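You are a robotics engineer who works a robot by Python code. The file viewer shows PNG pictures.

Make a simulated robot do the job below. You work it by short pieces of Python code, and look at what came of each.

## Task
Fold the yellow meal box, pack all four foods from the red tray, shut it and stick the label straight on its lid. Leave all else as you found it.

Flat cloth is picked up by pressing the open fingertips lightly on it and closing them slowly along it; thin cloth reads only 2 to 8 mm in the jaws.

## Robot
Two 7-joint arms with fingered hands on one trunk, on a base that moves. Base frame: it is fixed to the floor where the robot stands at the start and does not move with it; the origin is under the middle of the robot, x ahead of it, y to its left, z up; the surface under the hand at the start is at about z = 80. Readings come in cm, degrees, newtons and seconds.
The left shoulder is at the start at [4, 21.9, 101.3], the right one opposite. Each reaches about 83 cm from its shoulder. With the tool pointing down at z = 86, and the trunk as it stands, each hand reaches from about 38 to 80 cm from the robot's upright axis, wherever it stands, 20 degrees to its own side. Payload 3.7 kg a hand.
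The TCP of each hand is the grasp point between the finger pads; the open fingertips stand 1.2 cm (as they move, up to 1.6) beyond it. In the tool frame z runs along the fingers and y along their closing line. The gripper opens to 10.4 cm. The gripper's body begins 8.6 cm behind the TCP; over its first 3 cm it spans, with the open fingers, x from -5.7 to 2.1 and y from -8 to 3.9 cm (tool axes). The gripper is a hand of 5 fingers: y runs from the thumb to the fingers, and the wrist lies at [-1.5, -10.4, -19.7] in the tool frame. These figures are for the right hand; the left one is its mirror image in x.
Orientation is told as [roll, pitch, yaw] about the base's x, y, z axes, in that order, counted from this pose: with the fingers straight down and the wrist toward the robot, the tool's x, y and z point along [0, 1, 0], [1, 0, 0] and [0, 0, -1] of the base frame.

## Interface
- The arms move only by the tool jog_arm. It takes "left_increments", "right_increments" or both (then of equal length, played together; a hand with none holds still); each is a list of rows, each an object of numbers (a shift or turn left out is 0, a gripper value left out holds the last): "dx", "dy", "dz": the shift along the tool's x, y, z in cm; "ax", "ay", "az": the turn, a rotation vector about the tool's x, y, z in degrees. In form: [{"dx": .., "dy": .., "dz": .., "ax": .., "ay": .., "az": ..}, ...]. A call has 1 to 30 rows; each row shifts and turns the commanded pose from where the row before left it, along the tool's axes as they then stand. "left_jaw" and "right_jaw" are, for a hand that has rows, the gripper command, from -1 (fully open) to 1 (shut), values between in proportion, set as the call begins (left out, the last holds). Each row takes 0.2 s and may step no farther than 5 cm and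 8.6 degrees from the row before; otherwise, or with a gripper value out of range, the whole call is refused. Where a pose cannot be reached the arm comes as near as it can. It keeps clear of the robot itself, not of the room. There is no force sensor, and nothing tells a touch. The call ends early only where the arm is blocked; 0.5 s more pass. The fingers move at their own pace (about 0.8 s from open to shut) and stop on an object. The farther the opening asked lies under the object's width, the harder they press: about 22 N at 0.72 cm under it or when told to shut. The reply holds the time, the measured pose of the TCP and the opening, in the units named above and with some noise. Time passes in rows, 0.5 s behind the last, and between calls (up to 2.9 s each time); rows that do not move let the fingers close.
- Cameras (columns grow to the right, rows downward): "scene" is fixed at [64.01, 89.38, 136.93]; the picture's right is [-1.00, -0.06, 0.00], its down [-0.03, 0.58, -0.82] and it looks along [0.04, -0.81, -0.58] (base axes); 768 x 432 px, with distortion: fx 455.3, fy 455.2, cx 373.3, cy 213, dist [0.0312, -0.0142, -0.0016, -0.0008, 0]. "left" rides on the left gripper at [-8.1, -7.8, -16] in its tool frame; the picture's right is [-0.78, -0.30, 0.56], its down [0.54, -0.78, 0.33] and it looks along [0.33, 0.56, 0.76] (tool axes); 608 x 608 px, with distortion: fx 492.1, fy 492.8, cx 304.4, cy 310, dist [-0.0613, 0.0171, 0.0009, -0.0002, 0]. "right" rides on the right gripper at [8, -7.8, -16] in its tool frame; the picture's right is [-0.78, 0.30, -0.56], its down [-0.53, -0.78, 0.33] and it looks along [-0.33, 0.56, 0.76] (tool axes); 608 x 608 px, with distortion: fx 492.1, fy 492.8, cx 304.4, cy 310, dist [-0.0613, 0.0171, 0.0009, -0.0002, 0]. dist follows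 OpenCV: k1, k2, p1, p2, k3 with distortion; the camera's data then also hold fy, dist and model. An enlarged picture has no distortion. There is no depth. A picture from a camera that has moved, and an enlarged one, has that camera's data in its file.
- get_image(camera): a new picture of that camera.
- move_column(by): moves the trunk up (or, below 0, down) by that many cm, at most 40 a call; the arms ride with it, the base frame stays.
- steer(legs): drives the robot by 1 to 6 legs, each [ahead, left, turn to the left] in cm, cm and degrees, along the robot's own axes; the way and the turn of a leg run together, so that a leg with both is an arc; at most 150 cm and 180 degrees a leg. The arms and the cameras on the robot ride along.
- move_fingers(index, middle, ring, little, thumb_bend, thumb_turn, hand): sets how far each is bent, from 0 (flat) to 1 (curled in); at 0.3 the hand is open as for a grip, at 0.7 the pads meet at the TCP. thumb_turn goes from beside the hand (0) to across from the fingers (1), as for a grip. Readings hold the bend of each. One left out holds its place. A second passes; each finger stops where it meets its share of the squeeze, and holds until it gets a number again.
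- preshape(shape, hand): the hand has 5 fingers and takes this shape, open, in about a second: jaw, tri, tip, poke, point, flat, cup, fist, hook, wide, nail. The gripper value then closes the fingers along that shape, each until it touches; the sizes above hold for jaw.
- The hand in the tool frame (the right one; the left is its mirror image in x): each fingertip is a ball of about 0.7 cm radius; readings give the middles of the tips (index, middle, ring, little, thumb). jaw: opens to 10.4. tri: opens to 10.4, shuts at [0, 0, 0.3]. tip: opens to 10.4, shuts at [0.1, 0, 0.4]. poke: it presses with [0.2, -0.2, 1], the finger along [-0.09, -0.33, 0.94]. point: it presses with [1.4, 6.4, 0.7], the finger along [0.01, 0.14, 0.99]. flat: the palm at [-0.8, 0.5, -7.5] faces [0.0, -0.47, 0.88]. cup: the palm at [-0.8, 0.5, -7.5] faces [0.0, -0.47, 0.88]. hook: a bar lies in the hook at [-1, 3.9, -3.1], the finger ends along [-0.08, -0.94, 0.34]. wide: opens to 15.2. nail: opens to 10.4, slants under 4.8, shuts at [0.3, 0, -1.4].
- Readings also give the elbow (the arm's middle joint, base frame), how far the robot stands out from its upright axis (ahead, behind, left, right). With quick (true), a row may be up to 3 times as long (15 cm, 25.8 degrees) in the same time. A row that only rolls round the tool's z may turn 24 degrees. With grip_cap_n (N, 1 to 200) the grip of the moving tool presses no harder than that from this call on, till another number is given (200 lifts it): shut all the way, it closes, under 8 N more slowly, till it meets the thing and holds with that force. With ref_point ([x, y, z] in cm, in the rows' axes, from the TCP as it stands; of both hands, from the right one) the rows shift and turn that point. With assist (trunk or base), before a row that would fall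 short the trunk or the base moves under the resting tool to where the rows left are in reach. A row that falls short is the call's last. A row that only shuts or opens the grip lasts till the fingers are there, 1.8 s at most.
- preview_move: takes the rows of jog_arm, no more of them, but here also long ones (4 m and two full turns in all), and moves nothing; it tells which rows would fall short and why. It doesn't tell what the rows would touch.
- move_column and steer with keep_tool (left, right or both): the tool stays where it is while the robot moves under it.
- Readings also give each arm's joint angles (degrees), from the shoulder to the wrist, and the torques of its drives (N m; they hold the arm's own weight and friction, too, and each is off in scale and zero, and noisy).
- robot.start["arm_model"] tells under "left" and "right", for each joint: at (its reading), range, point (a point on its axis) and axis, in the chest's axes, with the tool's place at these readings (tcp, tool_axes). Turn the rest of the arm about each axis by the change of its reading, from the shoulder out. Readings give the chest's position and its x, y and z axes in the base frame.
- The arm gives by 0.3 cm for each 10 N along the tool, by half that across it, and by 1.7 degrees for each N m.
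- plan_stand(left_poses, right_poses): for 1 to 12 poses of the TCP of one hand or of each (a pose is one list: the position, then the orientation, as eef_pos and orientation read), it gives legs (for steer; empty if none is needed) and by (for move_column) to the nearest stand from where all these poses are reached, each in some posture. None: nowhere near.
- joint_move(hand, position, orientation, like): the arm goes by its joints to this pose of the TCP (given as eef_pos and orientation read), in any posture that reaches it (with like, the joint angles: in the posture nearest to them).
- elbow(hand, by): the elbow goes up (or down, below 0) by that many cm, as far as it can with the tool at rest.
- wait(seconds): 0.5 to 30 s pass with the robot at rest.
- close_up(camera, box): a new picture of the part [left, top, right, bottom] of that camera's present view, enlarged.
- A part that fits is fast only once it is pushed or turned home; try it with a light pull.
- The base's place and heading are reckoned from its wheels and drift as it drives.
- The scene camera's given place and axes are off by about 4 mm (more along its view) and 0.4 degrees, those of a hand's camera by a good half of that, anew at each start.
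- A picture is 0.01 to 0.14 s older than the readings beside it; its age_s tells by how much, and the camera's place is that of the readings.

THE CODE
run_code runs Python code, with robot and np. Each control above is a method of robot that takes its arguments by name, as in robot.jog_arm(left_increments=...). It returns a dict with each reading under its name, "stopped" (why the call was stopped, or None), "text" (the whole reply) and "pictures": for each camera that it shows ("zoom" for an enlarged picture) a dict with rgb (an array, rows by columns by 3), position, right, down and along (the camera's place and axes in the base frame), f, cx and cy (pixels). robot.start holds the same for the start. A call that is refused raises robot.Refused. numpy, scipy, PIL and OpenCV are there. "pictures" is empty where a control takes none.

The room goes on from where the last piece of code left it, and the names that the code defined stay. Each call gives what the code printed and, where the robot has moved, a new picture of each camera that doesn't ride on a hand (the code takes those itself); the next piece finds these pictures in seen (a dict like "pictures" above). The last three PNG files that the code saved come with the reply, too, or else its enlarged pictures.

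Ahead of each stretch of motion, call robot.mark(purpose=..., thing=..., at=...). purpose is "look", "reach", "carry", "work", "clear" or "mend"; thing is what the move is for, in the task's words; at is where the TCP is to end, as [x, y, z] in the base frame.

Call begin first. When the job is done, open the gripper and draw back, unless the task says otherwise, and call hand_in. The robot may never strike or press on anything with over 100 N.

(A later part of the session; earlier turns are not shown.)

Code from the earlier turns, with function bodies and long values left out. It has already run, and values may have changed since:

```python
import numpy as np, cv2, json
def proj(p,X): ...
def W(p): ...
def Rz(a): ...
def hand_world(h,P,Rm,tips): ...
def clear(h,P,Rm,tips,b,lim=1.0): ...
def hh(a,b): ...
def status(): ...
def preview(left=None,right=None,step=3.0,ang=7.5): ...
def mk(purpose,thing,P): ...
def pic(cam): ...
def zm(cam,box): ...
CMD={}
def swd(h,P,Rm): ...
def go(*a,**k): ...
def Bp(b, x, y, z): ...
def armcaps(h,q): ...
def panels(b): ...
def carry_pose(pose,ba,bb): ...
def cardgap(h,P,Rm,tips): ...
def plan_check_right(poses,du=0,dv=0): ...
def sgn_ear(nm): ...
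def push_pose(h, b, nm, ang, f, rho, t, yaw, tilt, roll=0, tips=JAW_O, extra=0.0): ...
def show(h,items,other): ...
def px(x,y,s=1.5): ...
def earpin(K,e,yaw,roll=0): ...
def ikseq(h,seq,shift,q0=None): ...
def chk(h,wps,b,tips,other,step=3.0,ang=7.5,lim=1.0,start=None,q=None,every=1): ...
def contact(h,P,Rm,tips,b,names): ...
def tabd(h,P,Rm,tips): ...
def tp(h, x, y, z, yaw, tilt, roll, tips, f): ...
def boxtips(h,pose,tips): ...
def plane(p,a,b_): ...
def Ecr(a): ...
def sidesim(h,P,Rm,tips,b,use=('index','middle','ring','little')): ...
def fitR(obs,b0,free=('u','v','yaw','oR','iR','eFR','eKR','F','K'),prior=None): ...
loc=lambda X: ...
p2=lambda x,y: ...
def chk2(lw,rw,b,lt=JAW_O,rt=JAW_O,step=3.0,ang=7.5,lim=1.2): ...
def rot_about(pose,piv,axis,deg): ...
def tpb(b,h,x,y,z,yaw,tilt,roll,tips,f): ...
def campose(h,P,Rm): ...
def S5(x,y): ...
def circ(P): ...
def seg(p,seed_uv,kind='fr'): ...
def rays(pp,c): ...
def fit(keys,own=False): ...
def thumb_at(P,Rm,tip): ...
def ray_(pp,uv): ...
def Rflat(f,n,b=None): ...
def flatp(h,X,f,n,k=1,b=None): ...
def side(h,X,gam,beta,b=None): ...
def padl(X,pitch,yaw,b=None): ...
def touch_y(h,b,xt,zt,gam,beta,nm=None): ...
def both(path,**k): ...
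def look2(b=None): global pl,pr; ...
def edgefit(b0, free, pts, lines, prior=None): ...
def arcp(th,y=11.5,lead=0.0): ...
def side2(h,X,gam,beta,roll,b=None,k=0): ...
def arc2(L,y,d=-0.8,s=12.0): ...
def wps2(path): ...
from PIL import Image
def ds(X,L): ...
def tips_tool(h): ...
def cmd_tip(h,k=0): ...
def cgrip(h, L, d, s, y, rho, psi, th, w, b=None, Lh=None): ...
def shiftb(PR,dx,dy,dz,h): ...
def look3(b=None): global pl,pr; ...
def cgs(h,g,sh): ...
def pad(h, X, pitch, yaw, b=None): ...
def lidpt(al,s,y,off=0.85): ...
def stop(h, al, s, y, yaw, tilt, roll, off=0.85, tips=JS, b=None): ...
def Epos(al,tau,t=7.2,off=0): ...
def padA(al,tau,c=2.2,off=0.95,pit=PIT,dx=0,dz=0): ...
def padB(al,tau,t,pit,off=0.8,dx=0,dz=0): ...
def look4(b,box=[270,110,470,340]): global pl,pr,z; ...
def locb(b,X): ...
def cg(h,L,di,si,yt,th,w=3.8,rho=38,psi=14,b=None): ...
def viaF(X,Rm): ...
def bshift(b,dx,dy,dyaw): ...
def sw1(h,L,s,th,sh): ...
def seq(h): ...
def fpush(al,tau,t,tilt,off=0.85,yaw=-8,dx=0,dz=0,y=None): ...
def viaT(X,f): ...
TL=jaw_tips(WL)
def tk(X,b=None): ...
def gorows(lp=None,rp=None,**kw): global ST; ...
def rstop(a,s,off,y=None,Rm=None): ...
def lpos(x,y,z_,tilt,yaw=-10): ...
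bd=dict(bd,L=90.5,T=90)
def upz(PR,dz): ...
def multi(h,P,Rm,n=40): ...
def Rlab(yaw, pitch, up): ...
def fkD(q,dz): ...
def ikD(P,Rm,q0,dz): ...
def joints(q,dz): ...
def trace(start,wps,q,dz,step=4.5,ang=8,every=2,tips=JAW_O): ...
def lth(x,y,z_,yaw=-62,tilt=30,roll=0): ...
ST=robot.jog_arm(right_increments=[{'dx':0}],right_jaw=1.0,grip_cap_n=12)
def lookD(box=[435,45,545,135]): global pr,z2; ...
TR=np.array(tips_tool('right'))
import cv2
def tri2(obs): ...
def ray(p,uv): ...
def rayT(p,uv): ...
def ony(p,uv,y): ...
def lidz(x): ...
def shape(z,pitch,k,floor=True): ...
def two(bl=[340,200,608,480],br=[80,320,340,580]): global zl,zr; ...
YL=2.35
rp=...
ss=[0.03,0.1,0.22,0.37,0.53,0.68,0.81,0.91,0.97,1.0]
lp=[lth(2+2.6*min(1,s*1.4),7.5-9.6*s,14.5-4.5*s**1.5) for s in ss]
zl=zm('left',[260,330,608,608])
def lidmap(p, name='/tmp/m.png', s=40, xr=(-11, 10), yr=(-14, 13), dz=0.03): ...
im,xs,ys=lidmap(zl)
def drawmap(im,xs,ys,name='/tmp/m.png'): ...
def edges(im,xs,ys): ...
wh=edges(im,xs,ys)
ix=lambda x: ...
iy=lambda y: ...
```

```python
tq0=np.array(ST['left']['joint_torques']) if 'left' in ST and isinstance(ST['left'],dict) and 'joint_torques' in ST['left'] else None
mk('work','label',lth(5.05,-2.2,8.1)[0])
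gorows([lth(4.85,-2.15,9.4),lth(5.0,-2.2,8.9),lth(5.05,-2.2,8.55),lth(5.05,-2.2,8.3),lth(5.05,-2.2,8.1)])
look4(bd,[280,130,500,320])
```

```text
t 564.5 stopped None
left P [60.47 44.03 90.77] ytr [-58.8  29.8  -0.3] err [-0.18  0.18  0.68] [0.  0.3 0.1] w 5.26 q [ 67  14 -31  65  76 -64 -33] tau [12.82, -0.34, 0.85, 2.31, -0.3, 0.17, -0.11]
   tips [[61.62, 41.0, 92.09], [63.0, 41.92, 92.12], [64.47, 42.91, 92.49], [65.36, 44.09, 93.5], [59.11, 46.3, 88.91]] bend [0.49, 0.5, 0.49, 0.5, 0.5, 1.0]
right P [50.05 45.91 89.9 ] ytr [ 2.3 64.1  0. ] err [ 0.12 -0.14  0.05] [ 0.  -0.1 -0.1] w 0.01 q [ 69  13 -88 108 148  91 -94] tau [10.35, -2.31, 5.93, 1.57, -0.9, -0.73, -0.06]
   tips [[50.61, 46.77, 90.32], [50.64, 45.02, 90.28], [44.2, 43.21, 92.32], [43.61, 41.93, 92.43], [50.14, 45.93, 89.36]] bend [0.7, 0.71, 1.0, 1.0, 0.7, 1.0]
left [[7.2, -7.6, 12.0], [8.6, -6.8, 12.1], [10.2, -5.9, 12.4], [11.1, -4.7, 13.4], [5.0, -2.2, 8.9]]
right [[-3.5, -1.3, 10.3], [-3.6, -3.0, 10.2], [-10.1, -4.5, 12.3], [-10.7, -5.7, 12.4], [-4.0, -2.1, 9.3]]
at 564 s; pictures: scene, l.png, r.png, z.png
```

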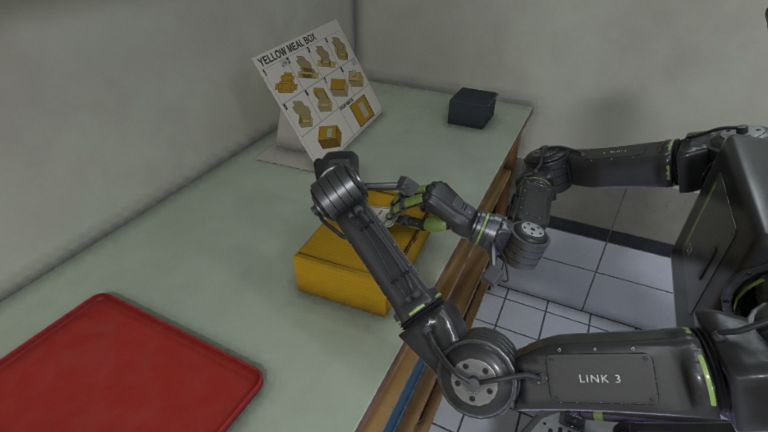

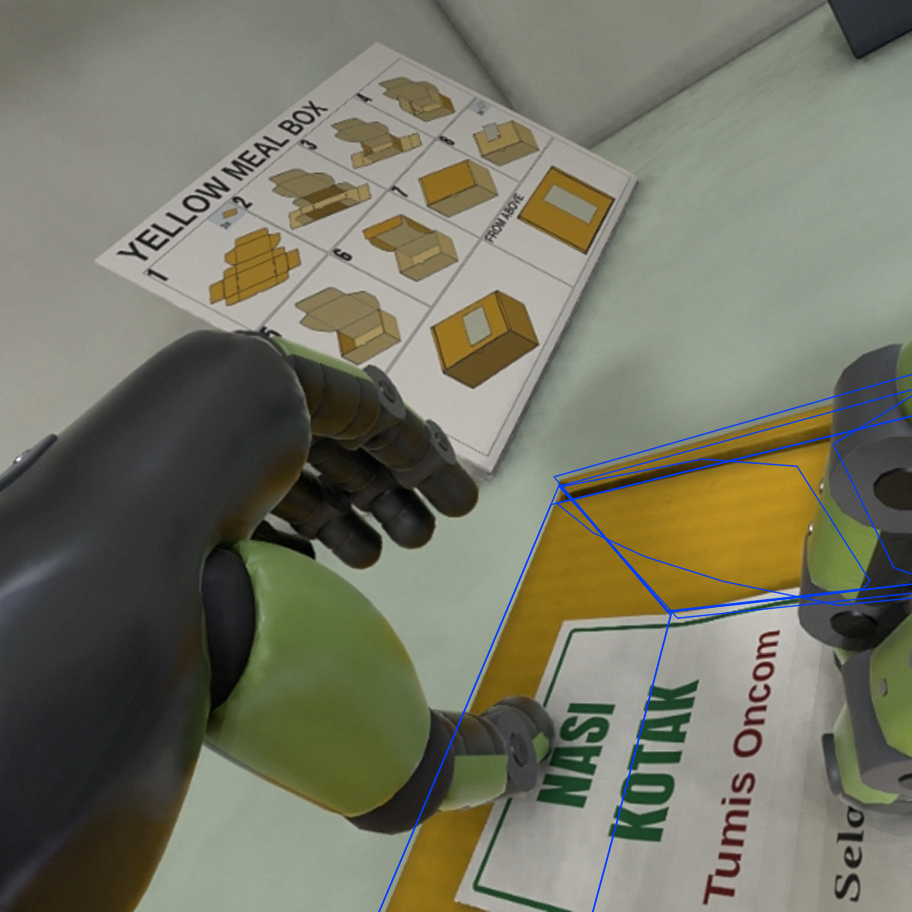

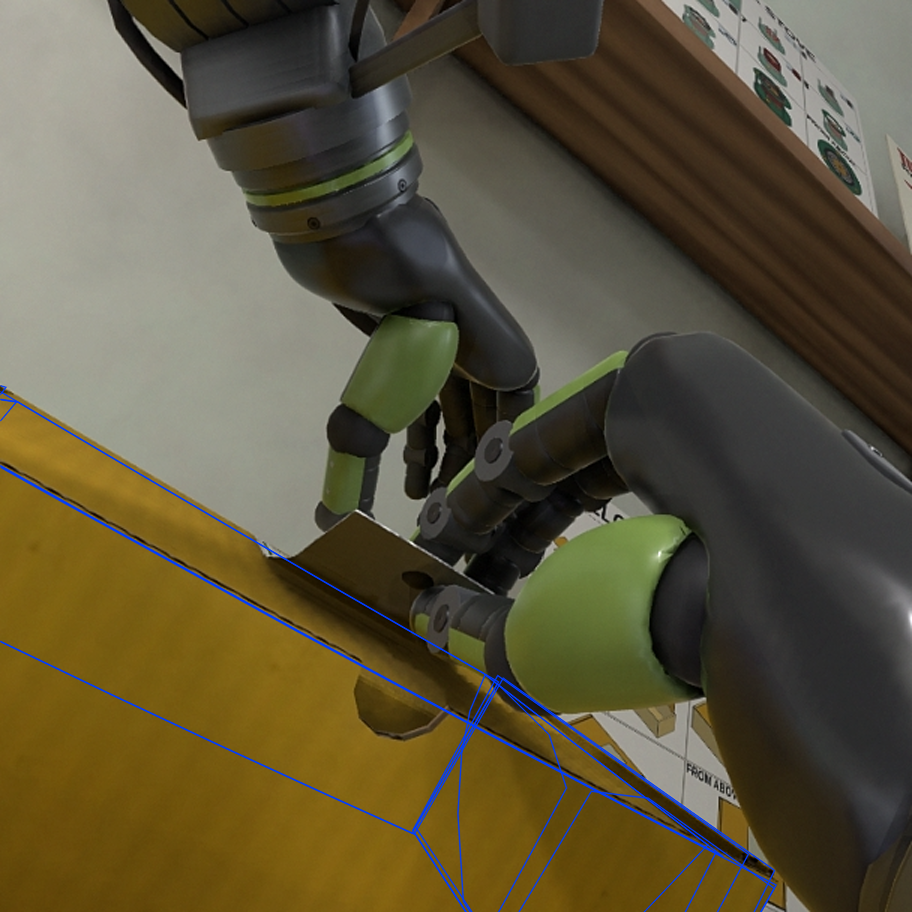

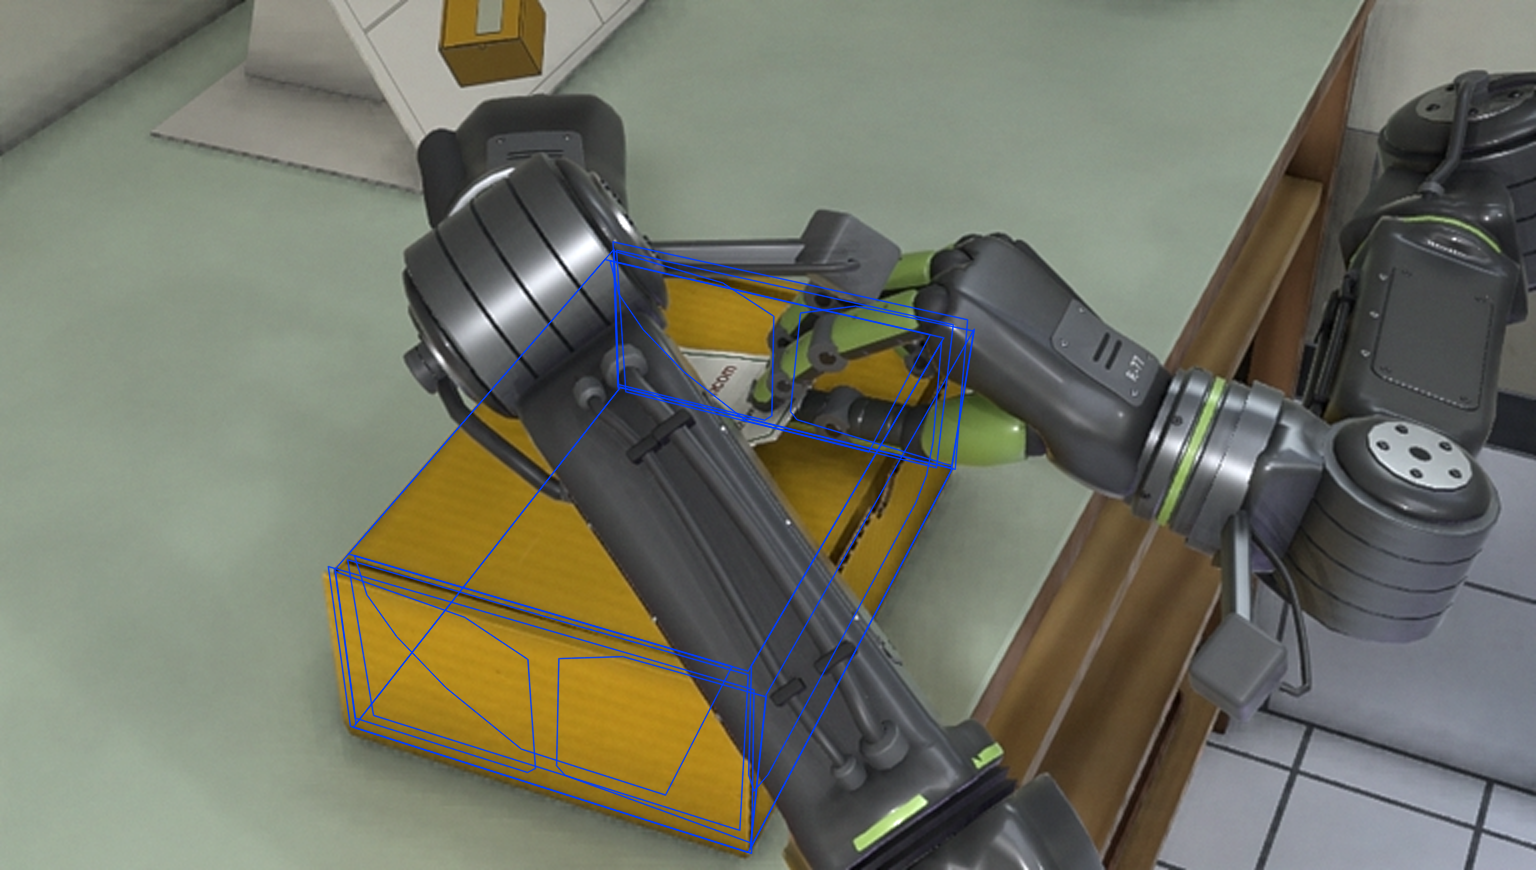

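```python
mk('clear','label',Bp(bd,-11.2,-2,5.2))
ST=robot.move_fingers(index=0.6,middle=0.6,hand='right'); status()
TR2=np.array(tips_tool('right')); print(TR2.round(2))
look4(bd,[280,130,500,320])
```

```text
t 566.3 stopped None
left P [60.39 43.92 90.95] ytr [-58.8  29.9  -0.3] err [-0.26  0.07  0.86] [-0.   0.3  0.1] w 5.36 q [ 67  14 -31  65  76 -64 -33] tau [11.41, 0.1, 1.0, 2.22, -0.55, -0.36, -0.18]
   tips [[61.54, 40.9, 92.28], [62.91, 41.81, 92.31], [64.38, 42.8, 92.68], [65.28, 43.98, 93.68], [58.96, 46.28, 89.03]] bend [0.49, 0.5, 0.49, 0.5, 0.5, 1.0]
right P [50.09 45.9  89.92] ytr [ 2.2 64.1  0. ] err [ 0.16 -0.15  0.07] [ 0.  -0.1 -0.1] w 1.14 q [ 69  13 -88 108 148  91 -94] tau [10.7, -2.4, 5.87, 1.19, -0.87, -0.64, -0.06]
   tips [[51.25, 47.16, 91.43], [51.27, 45.1, 91.56], [44.23, 43.22, 92.35], [43.71, 41.97, 92.62], [50.18, 45.93, 89.38]] bend [0.61, 0.62, 1.0, 1.0, 0.72, 1.0]
[[ 1.21  1.89  0.43]
 [-0.85  1.98  0.32]
 [-2.46 -0.42 -6.42]
 [-3.69 -0.42 -7.05]
 [ 0.02 -0.45  0.32]]
left [[7.1, -7.7, 12.2], [8.5, -6.9, 12.3], [10.1, -6.0, 12.6], [11.0, -4.8, 13.6], [4.8, -2.2, 9.0]]
right [[-2.8, -0.9, 11.4], [-2.9, -3.0, 11.5], [-10.0, -4.5, 12.3], [-10.6, -5.7, 12.6], [-4.0, -2.1, 9.3]]
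at 566 s; pictures: scene, l.png, r.png, z.png
```

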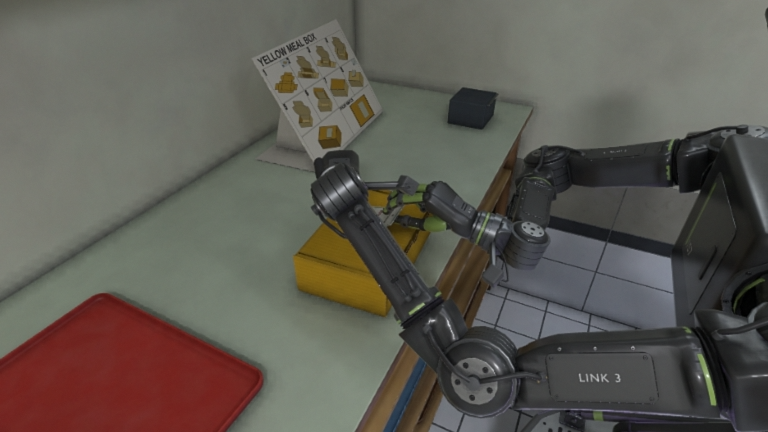

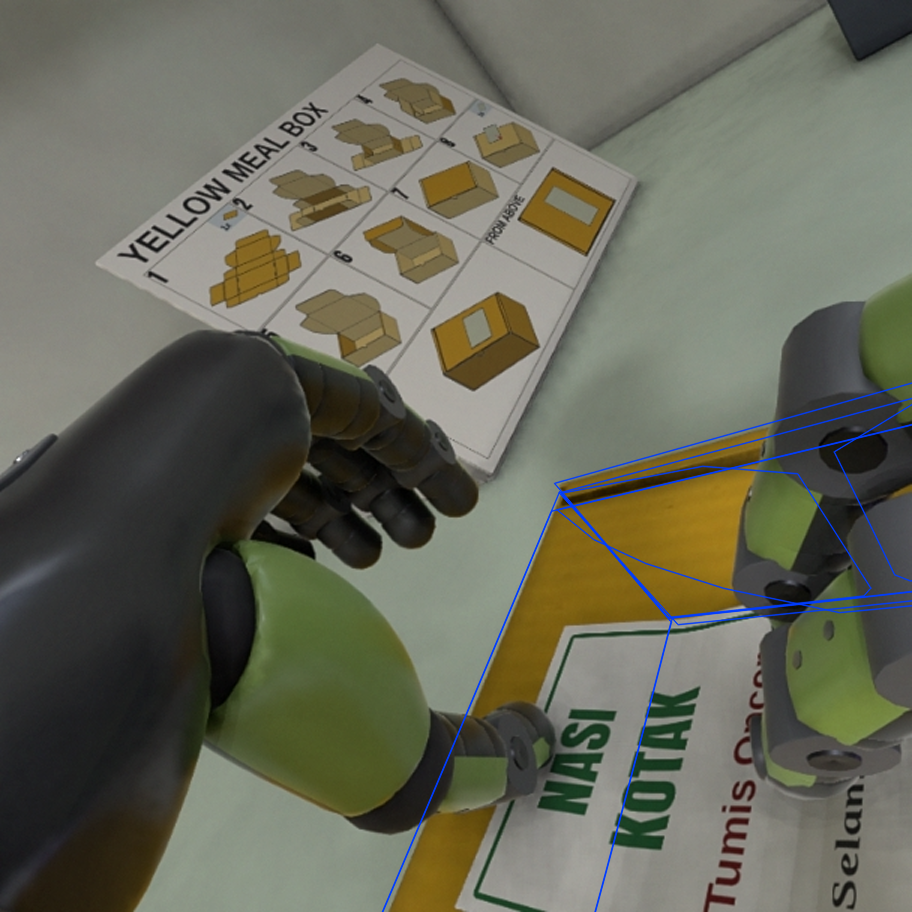

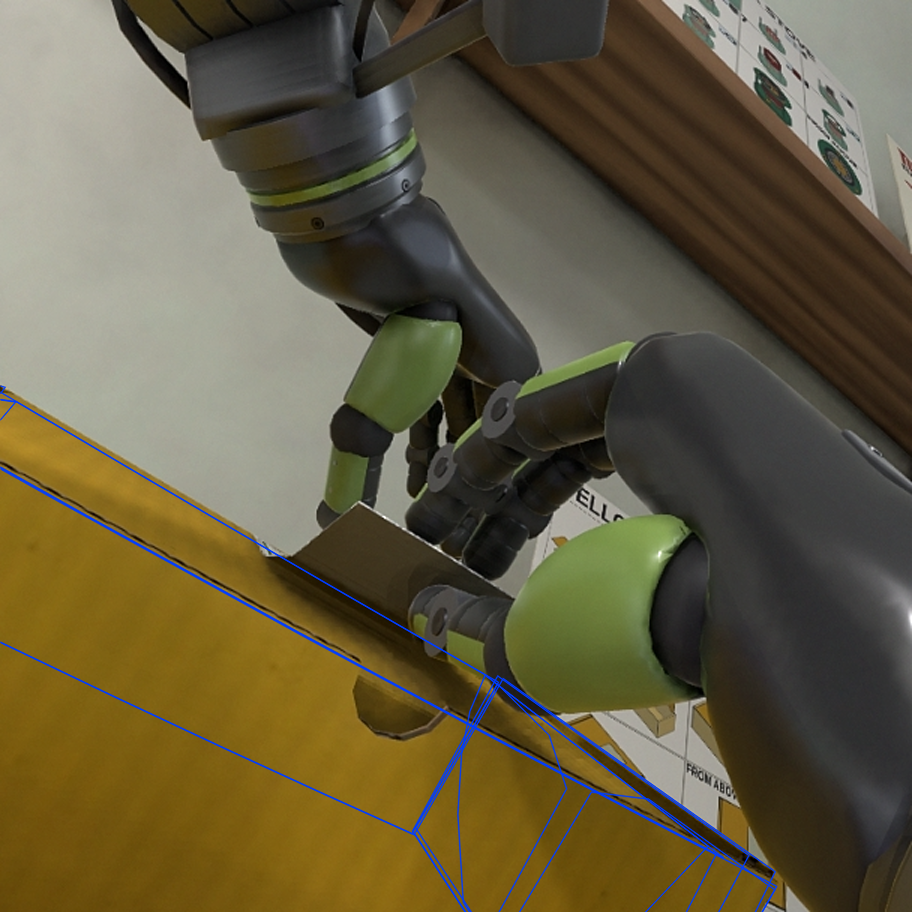

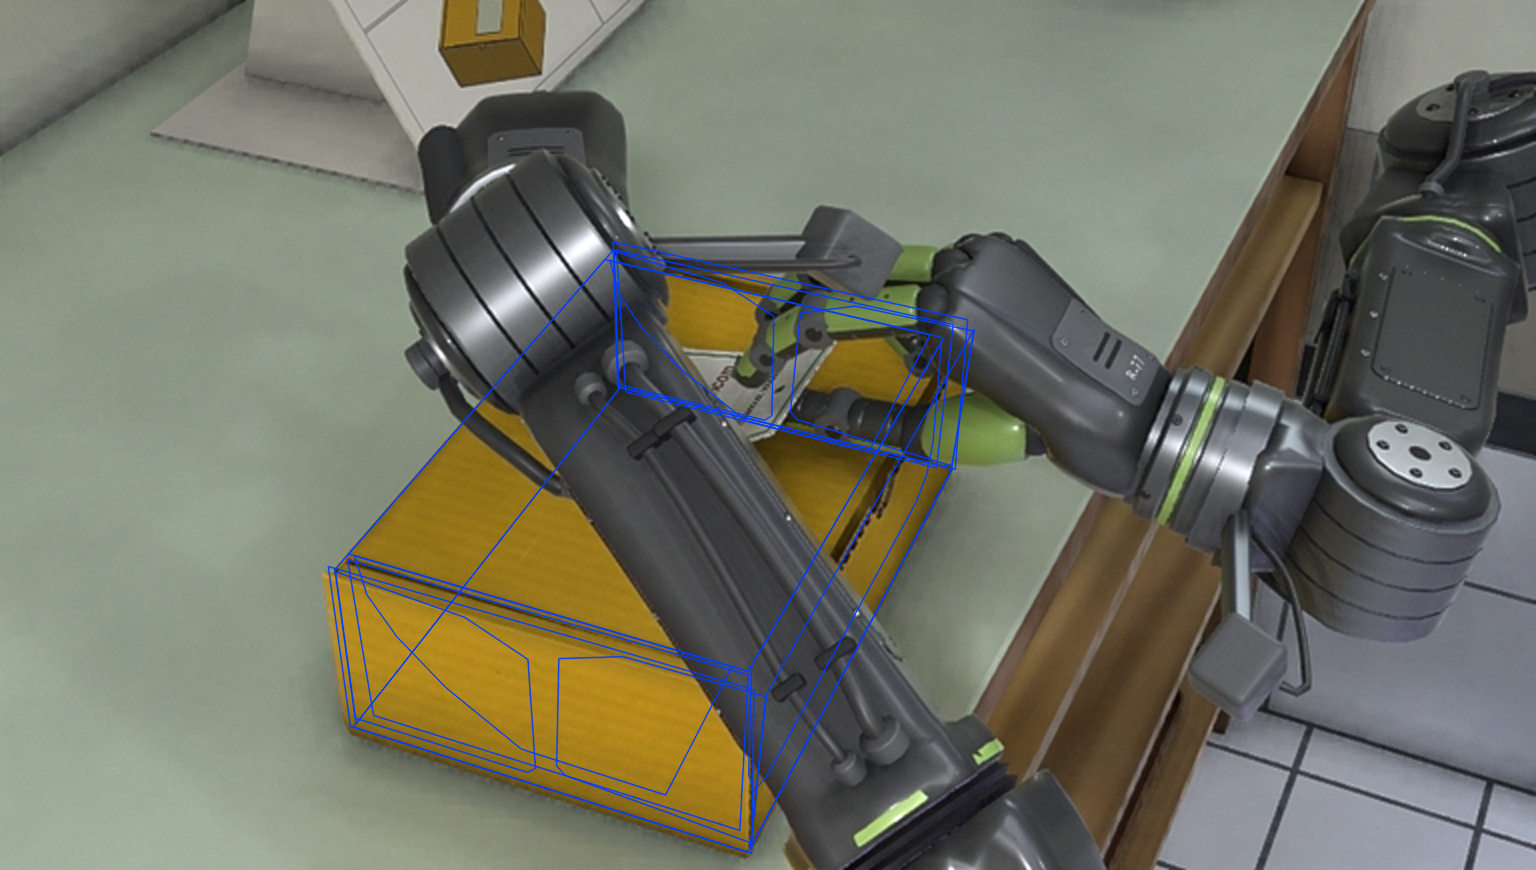

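```python
R26=Rlab(YL,26,True)
wpr=[(Bp(bd,-7.0,-1.95,9.75),R26,0.7),(Bp(bd,-10.2,-2.2,9.6),R26,1.2),(Bp(bd,-11.4,-2.7,8.0),R26,1.2),(Bp(bd,-11.4,-3.0,5.6),R26,1.2),(Bp(bd,-10.95,-3.0,4.6),R26,0.6)]
q=chk('right',wpr,bd,TR2,('left',*CMD['left'][:2],TL),every=2,lim=1.0)
p_,rad,nm=hand_world('right',*wpr[-1][:2],TR2)
print(min([(round(float(np.hypot(max(40.2-p[0],0),max(p[2]-80.05,0))-r),1),n) for p,r,n in zip(p_,rad,nm)]))
preview(right=wpr)
for x in (3,0,-3,-5.3):
    a=lth(x,-2.2,lidz(x)+0.6); print(x,hh(('left',*a,TL),('right',*wpr[-1][:2],TR2)),clear('left',*a,TL,bd,1.5),swd('left',*a))
preview(left=[lth(-5.3,-2.2,8.3)])
```

```text
0 [-4.7 -2.2  9.8] [ 2 64  0] 38.8 [  61   13  -81  109  143   88 -100] 0.0 {'L': ('thumb_tip', 0.7)} {} 3.6
2 [-6.1 -2.3  9.8] [ 2 64  0] 37.8 [  51   10  -72  111  136   83 -109] 0.0 {'F': ('thumb_m', 0.8), 'L': ('thumb_tip', 0.6), 'T': ('thumb_m', 0.8)} {} 4.1
4 [-7.7 -2.4  9.7] [ 2 64  0] 36.5 [  43    8  -68  114  132   80 -115] 0.0 {'F': ('thumb_m', 0.5), 'L': ('thumb_tip', 0.6), 'T': ('thumb_tip', 0.6)} {} 4.7
6 [-10.   -2.7   9.6] [ 2 64  0] 34.8 [  38    7  -66  118  128   79 -120] 0.0 {'F': ('thumb_tip', 1.0)} {} 5.5
8 [-11.2  -3.3   7.9] [ 2 64  0] 34.2 [  32    8  -65  120  124   77 -120] 0.0 {} {} 7.5
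10 [-11.2  -3.6   5.7] [ 2 64  0] 34.9 [  28    9  -64  118  120   73 -117] 0.0 {'F': ('index_tip', 0.7)} {} 9.3
12 [-10.8  -3.6   4.6] [ 2 64  0] 35.6 [  26    8  -63  116  119   70 -116] 0.0 {'F': ('index_tip', 0.4)} {} 10.0
(3.3, 'thumb_tip')
rows 13 every row is in reach
right fingertips at the last pose, as now bent (base frame): [[58.9, 24.7, 86.2], [58.0, 22.8, 86.3], [50.8, 23.8, 87.2], [50.0, 23.0, 87.3], [57.4, 24.0, 84.1]]
3 (9.8, 'camera', 'palm') {'L': ('thumb_tip', -0.2)} 51.7
0 (8.3, 'thumb_m', 'index_tip') {'L': ('thumb_tip', -0.3)} 48.8
-3 (5.5, 'thumb_m', 'index_tip') {'L': ('thumb_tip', -0.3)} 45.8
-5.3 (3.5, 'thumb_tip', 'index_tip') {'L': ('thumb_tip', -0.4), 'T': ('thumb_m', 1.5)} 43.5
rows 4 every row is in reach
left fingertips at the last pose, as now bent (base frame): [[63.2, 16.8, 91.7], [64.8, 17.1, 91.7], [66.5, 17.4, 92.1], [67.8, 18.1, 93.2], [62.9, 22.8, 88.4]]
at 566 s; pictures: scene
```

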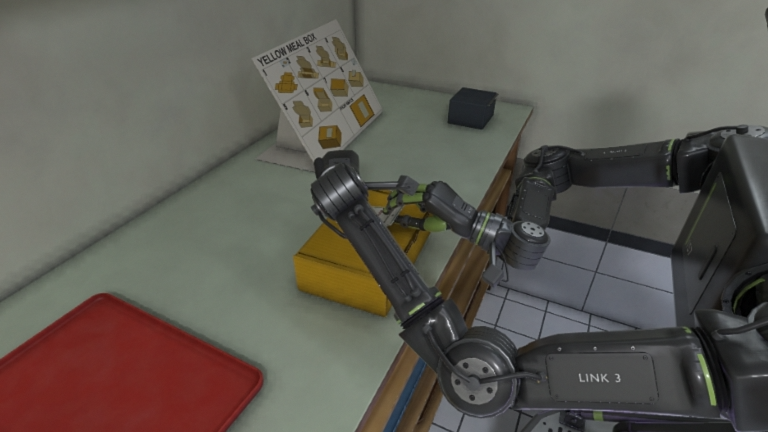

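```python
wpr=[(Bp(bd,-7.0,-1.95,9.9),R26,0.7),(Bp(bd,-10.2,-2.2,9.8),R26,1.2),(Bp(bd,-11.4,-2.7,8.0),R26,1.2),(Bp(bd,-11.4,-3.0,5.6),R26,1.2),(Bp(bd,-10.85,-3.0,4.6),R26,0.6)]
mk('clear','label',wpr[-1][0])
go(right=wpr)
look4(bd,[280,130,500,320])
```

```text
t 569.4 stopped None
left P [60.54 43.86 90.97] ytr [-58.9  30.   -0.2] err [-0.12  0.02  0.88] [-0.1  0.1  0. ] w 5.72 q [ 67  14 -31  65  76 -64 -33] tau [10.93, 1.06, 1.24, 1.89, -0.51, -0.39, -0.22]
   tips [[61.68, 40.84, 92.3], [63.05, 41.75, 92.34], [64.52, 42.74, 92.71], [65.42, 43.92, 93.71], [59.02, 46.37, 89.13]] bend [0.49, 0.5, 0.49, 0.5, 0.47, 1.0]
right P [43.4  44.68 84.82] ytr [ 2.3 64.1  0. ] err [0.05 0.03 0.17] [ 0.  -0.1 -0.1] w 1.04 q [  52   15  -87  117  132   94 -100] tau [8.86, -2.11, 5.06, 2.46, -0.81, -0.55, -0.17]
   tips [[44.64, 45.29, 86.49], [44.69, 43.63, 86.43], [37.54, 41.98, 87.24], [37.03, 40.73, 87.52], [43.43, 44.63, 84.23]] bend [0.6, 0.6, 1.0, 1.0, 0.72, 1.0]
left [[7.2, -7.8, 12.2], [8.7, -7.0, 12.3], [10.2, -6.0, 12.7], [11.2, -4.9, 13.7], [4.9, -2.1, 9.1]]
right [[-9.5, -2.4, 6.4], [-9.6, -4.1, 6.4], [-16.8, -5.4, 7.2], [-17.4, -6.6, 7.5], [-10.8, -3.0, 4.2]]
at 569 s; pictures: scene, l.png, r.png, z.png
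```

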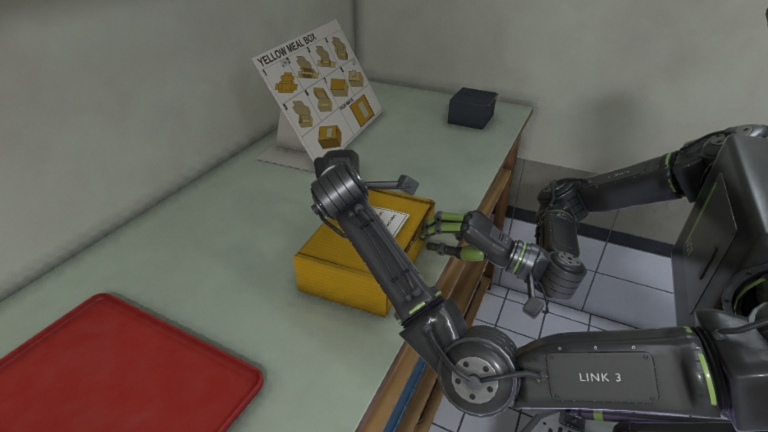

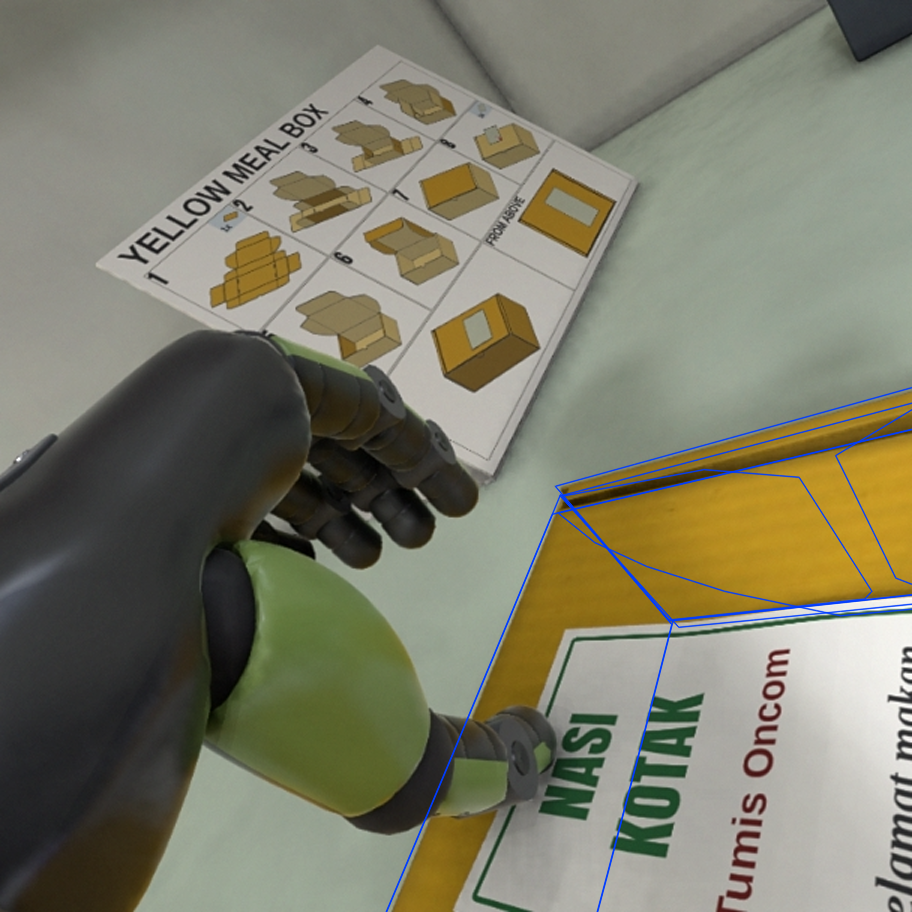

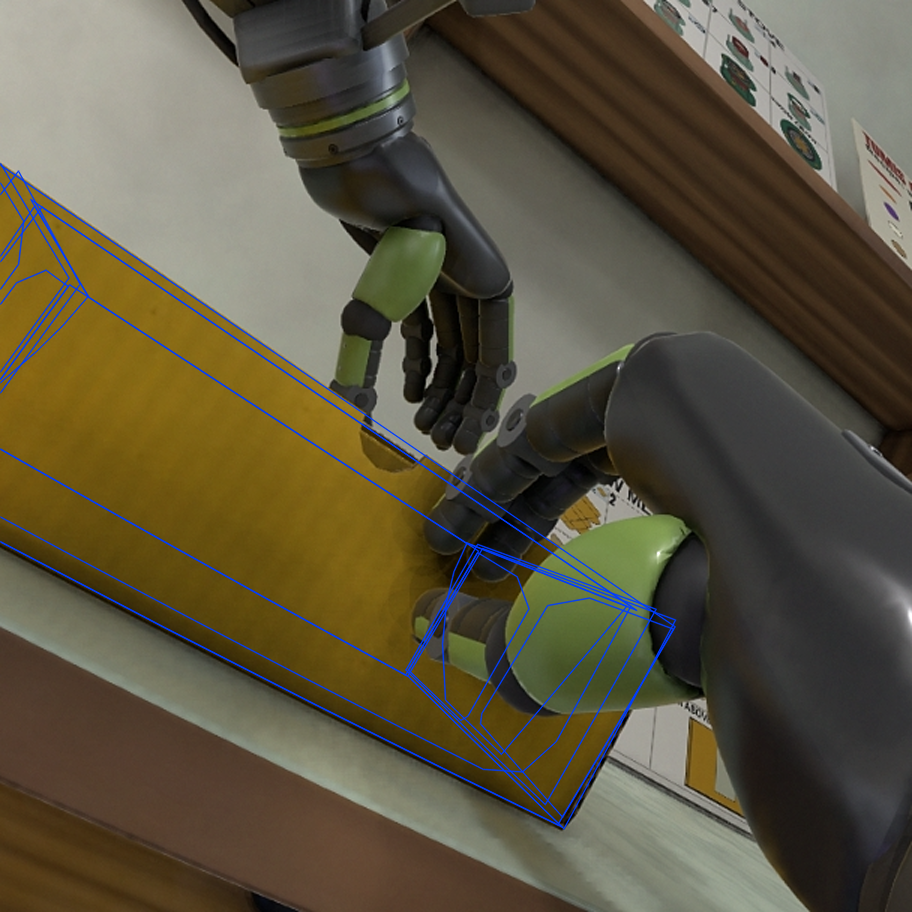

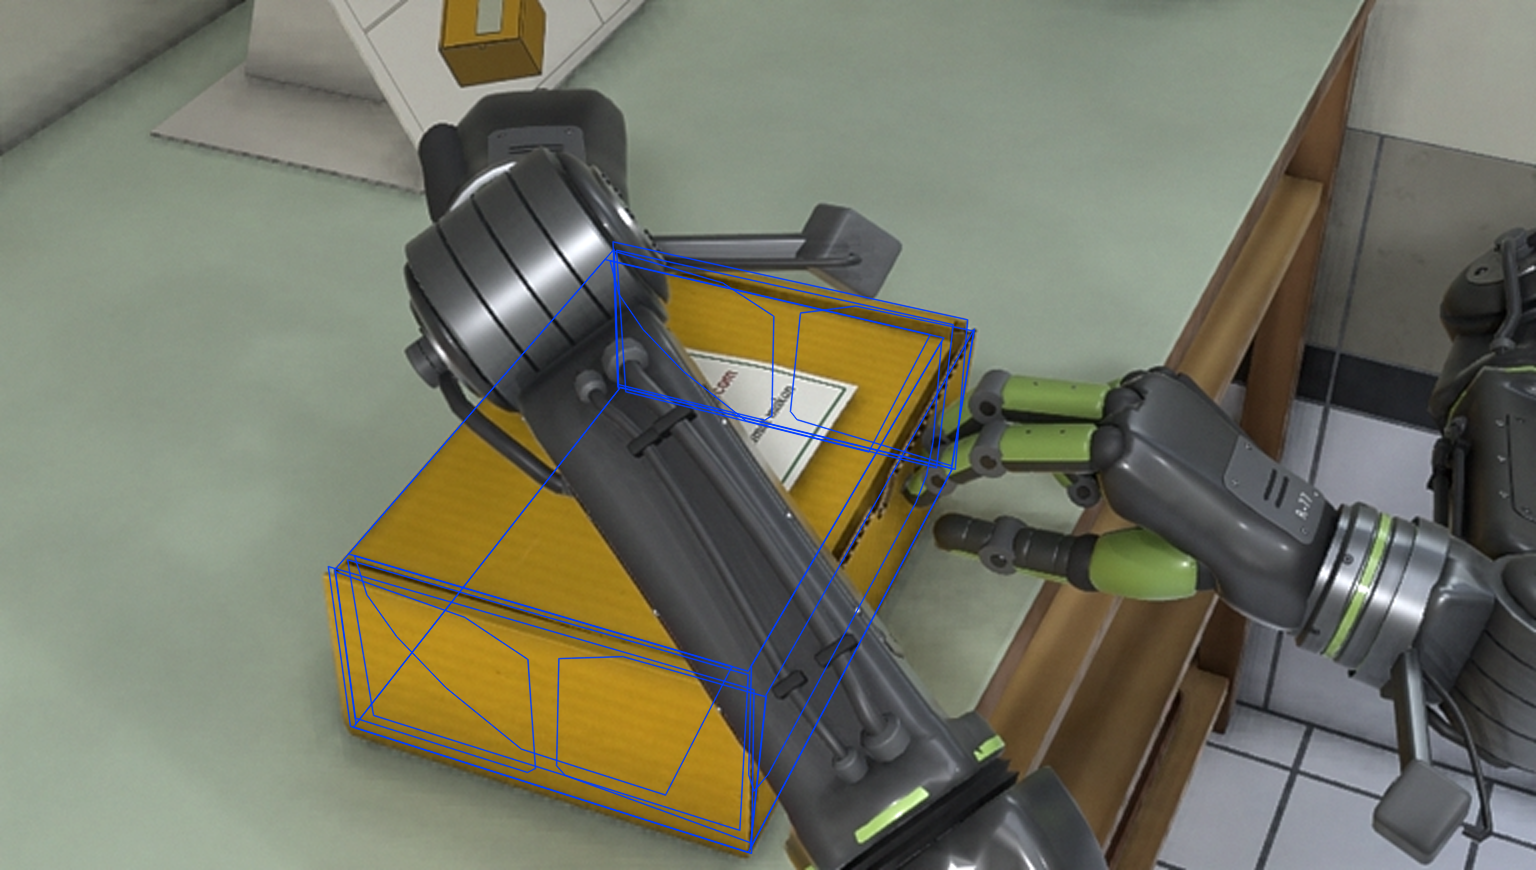

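```python
xs_=[5.35,5.3]+list(np.linspace(4.7,-5.1,15))+[-5.15]
lp=[lth(x,-2.25,8.42-(5.3-x)*0.04) for x in xs_]
mk('work','label',lp[-1][0])
gorows(lp)
look4(bd,[280,130,500,320])
```

```text
t 573.5 stopped None
left P [50.48 43.32 90.6 ] ytr [-58.9  30.2   0.2] err [0.   0.07 0.61] [-0.1 -0.3  0. ] w 5.47 q [ 55  22 -31  97  70 -66 -14] tau [9.78, 1.22, 1.11, 2.74, 0.33, -0.67, 0.1]
   tips [[51.61, 40.29, 91.94], [52.99, 41.2, 91.98], [54.45, 42.19, 92.36], [55.34, 43.37, 93.38], [49.17, 45.76, 88.76]] bend [0.49, 0.5, 0.49, 0.5, 0.5, 1.0]
right P [43.43 44.67 84.78] ytr [ 2.2 64.2  0. ] err [0.09 0.03 0.13] [ 0.  -0.2 -0.1] w 0.91 q [  52   15  -87  117  132   94 -100] tau [8.77, -2.03, 5.03, 2.13, -0.79, -0.61, -0.11]
   tips [[44.63, 45.42, 86.18], [44.72, 43.62, 86.39], [37.57, 41.99, 87.2], [37.05, 40.73, 87.47], [43.47, 44.62, 84.19]] bend [0.61, 0.6, 1.0, 1.0, 0.72, 1.0]
left [[-2.8, -7.8, 11.9], [-1.4, -7.0, 11.9], [0.1, -6.0, 12.3], [1.1, -4.9, 13.3], [-5.0, -2.2, 8.7]]
right [[-9.5, -2.3, 6.1], [-9.5, -4.1, 6.3], [-16.8, -5.4, 7.2], [-17.3, -6.6, 7.4], [-10.7, -3.0, 4.1]]
at 573 s; pictures: scene, l.png, r.png, z.png
```

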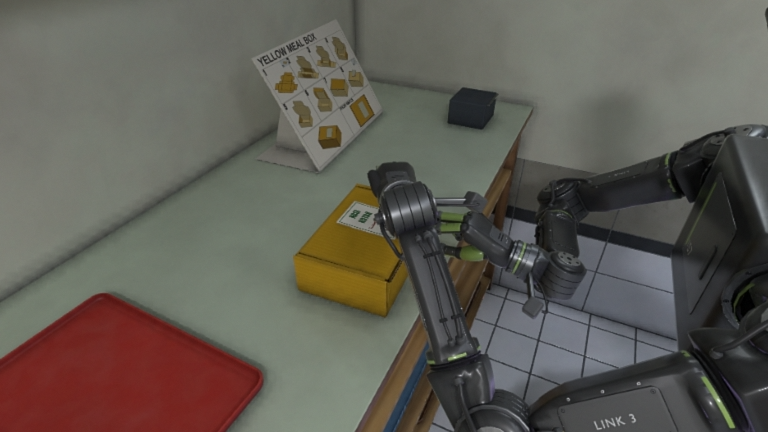

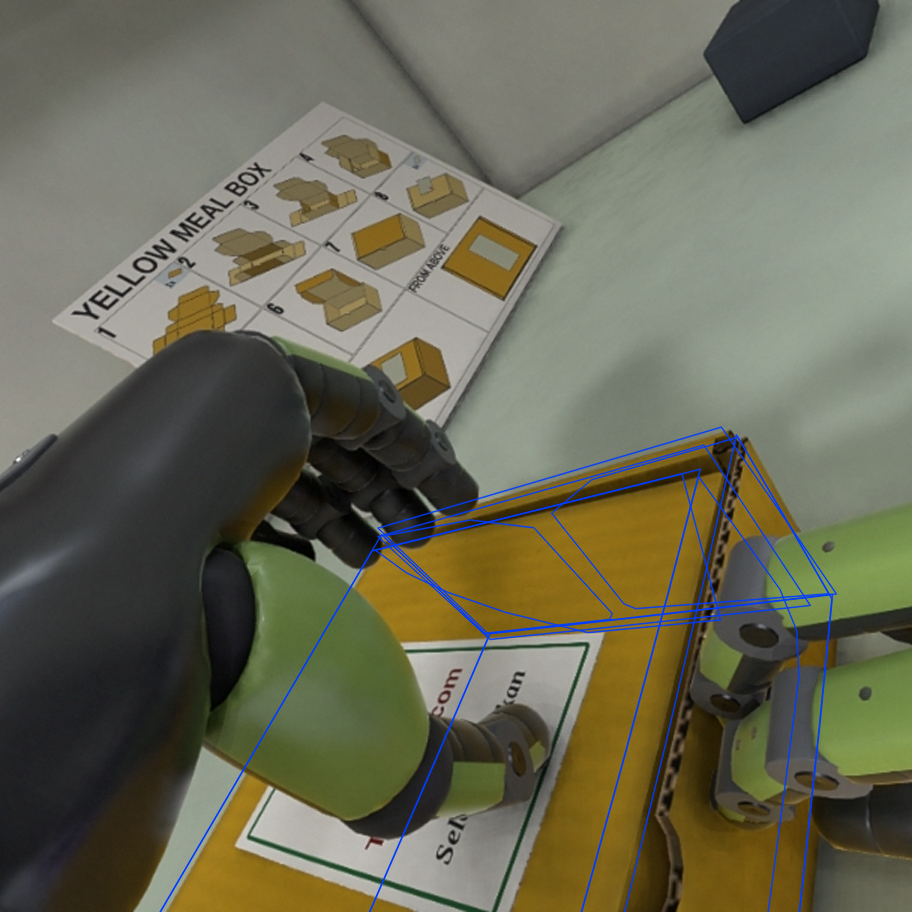

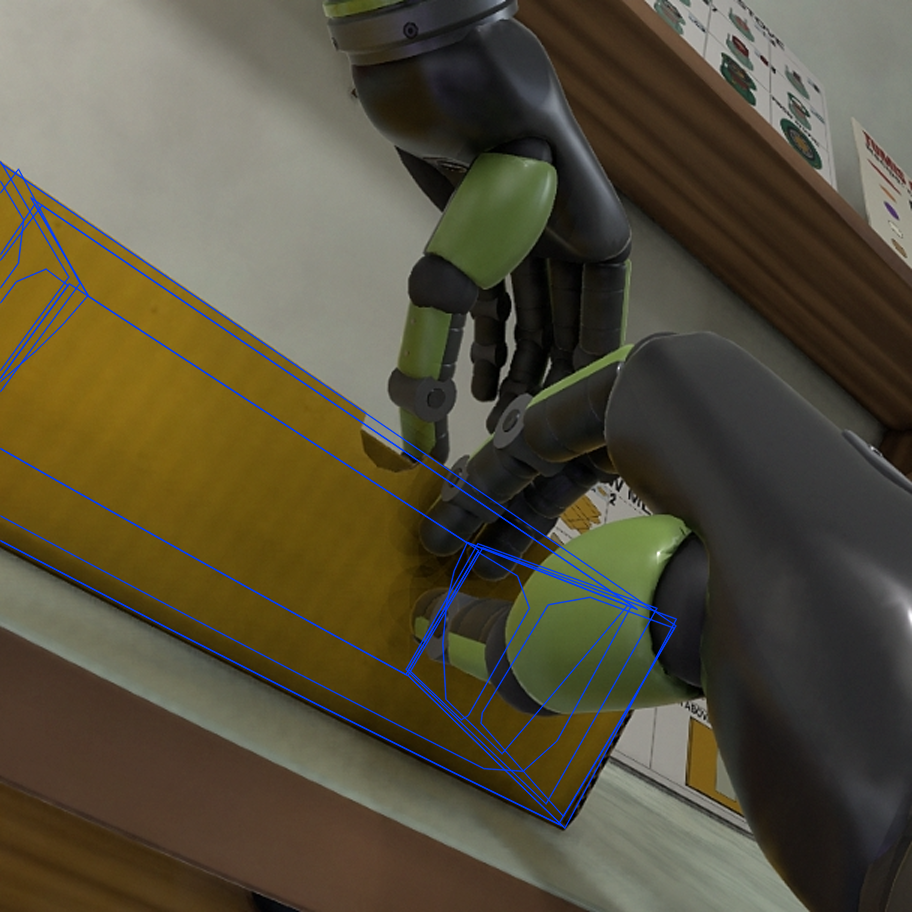

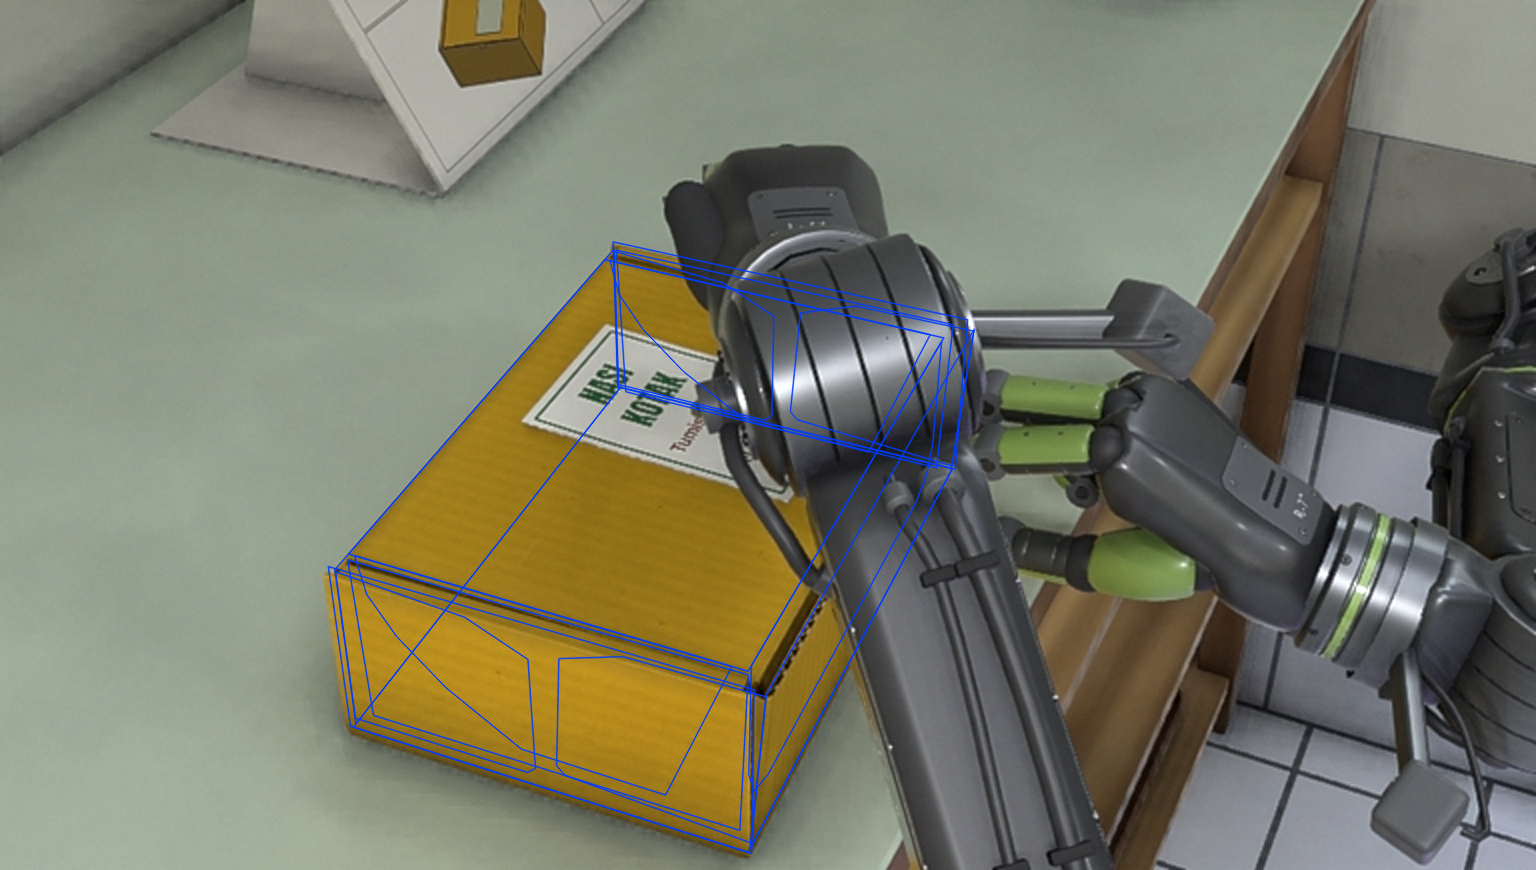

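```python
z=zm('scene',[330,190,400,245]); im=Image.fromarray(np.clip(z['rgb']*1.3,0,255).astype(np.uint8)); im.resize((1400,int(1400*im.size[1]/im.size[0])),Image.LANCZOS).save('/tmp/z.png')
zl=zm('left',[140,330,440,608]); Image.fromarray(np.clip(zl['rgb']*1.4,0,255).astype(np.uint8)).resize((1216,1216),Image.LANCZOS).save('/tmp/l.png')
im,xs,ys=lidmap(pic('left')); drawmap(im,xs,ys)
```

```text
at 573 s; pictures: z.png, l.png, m.png
```

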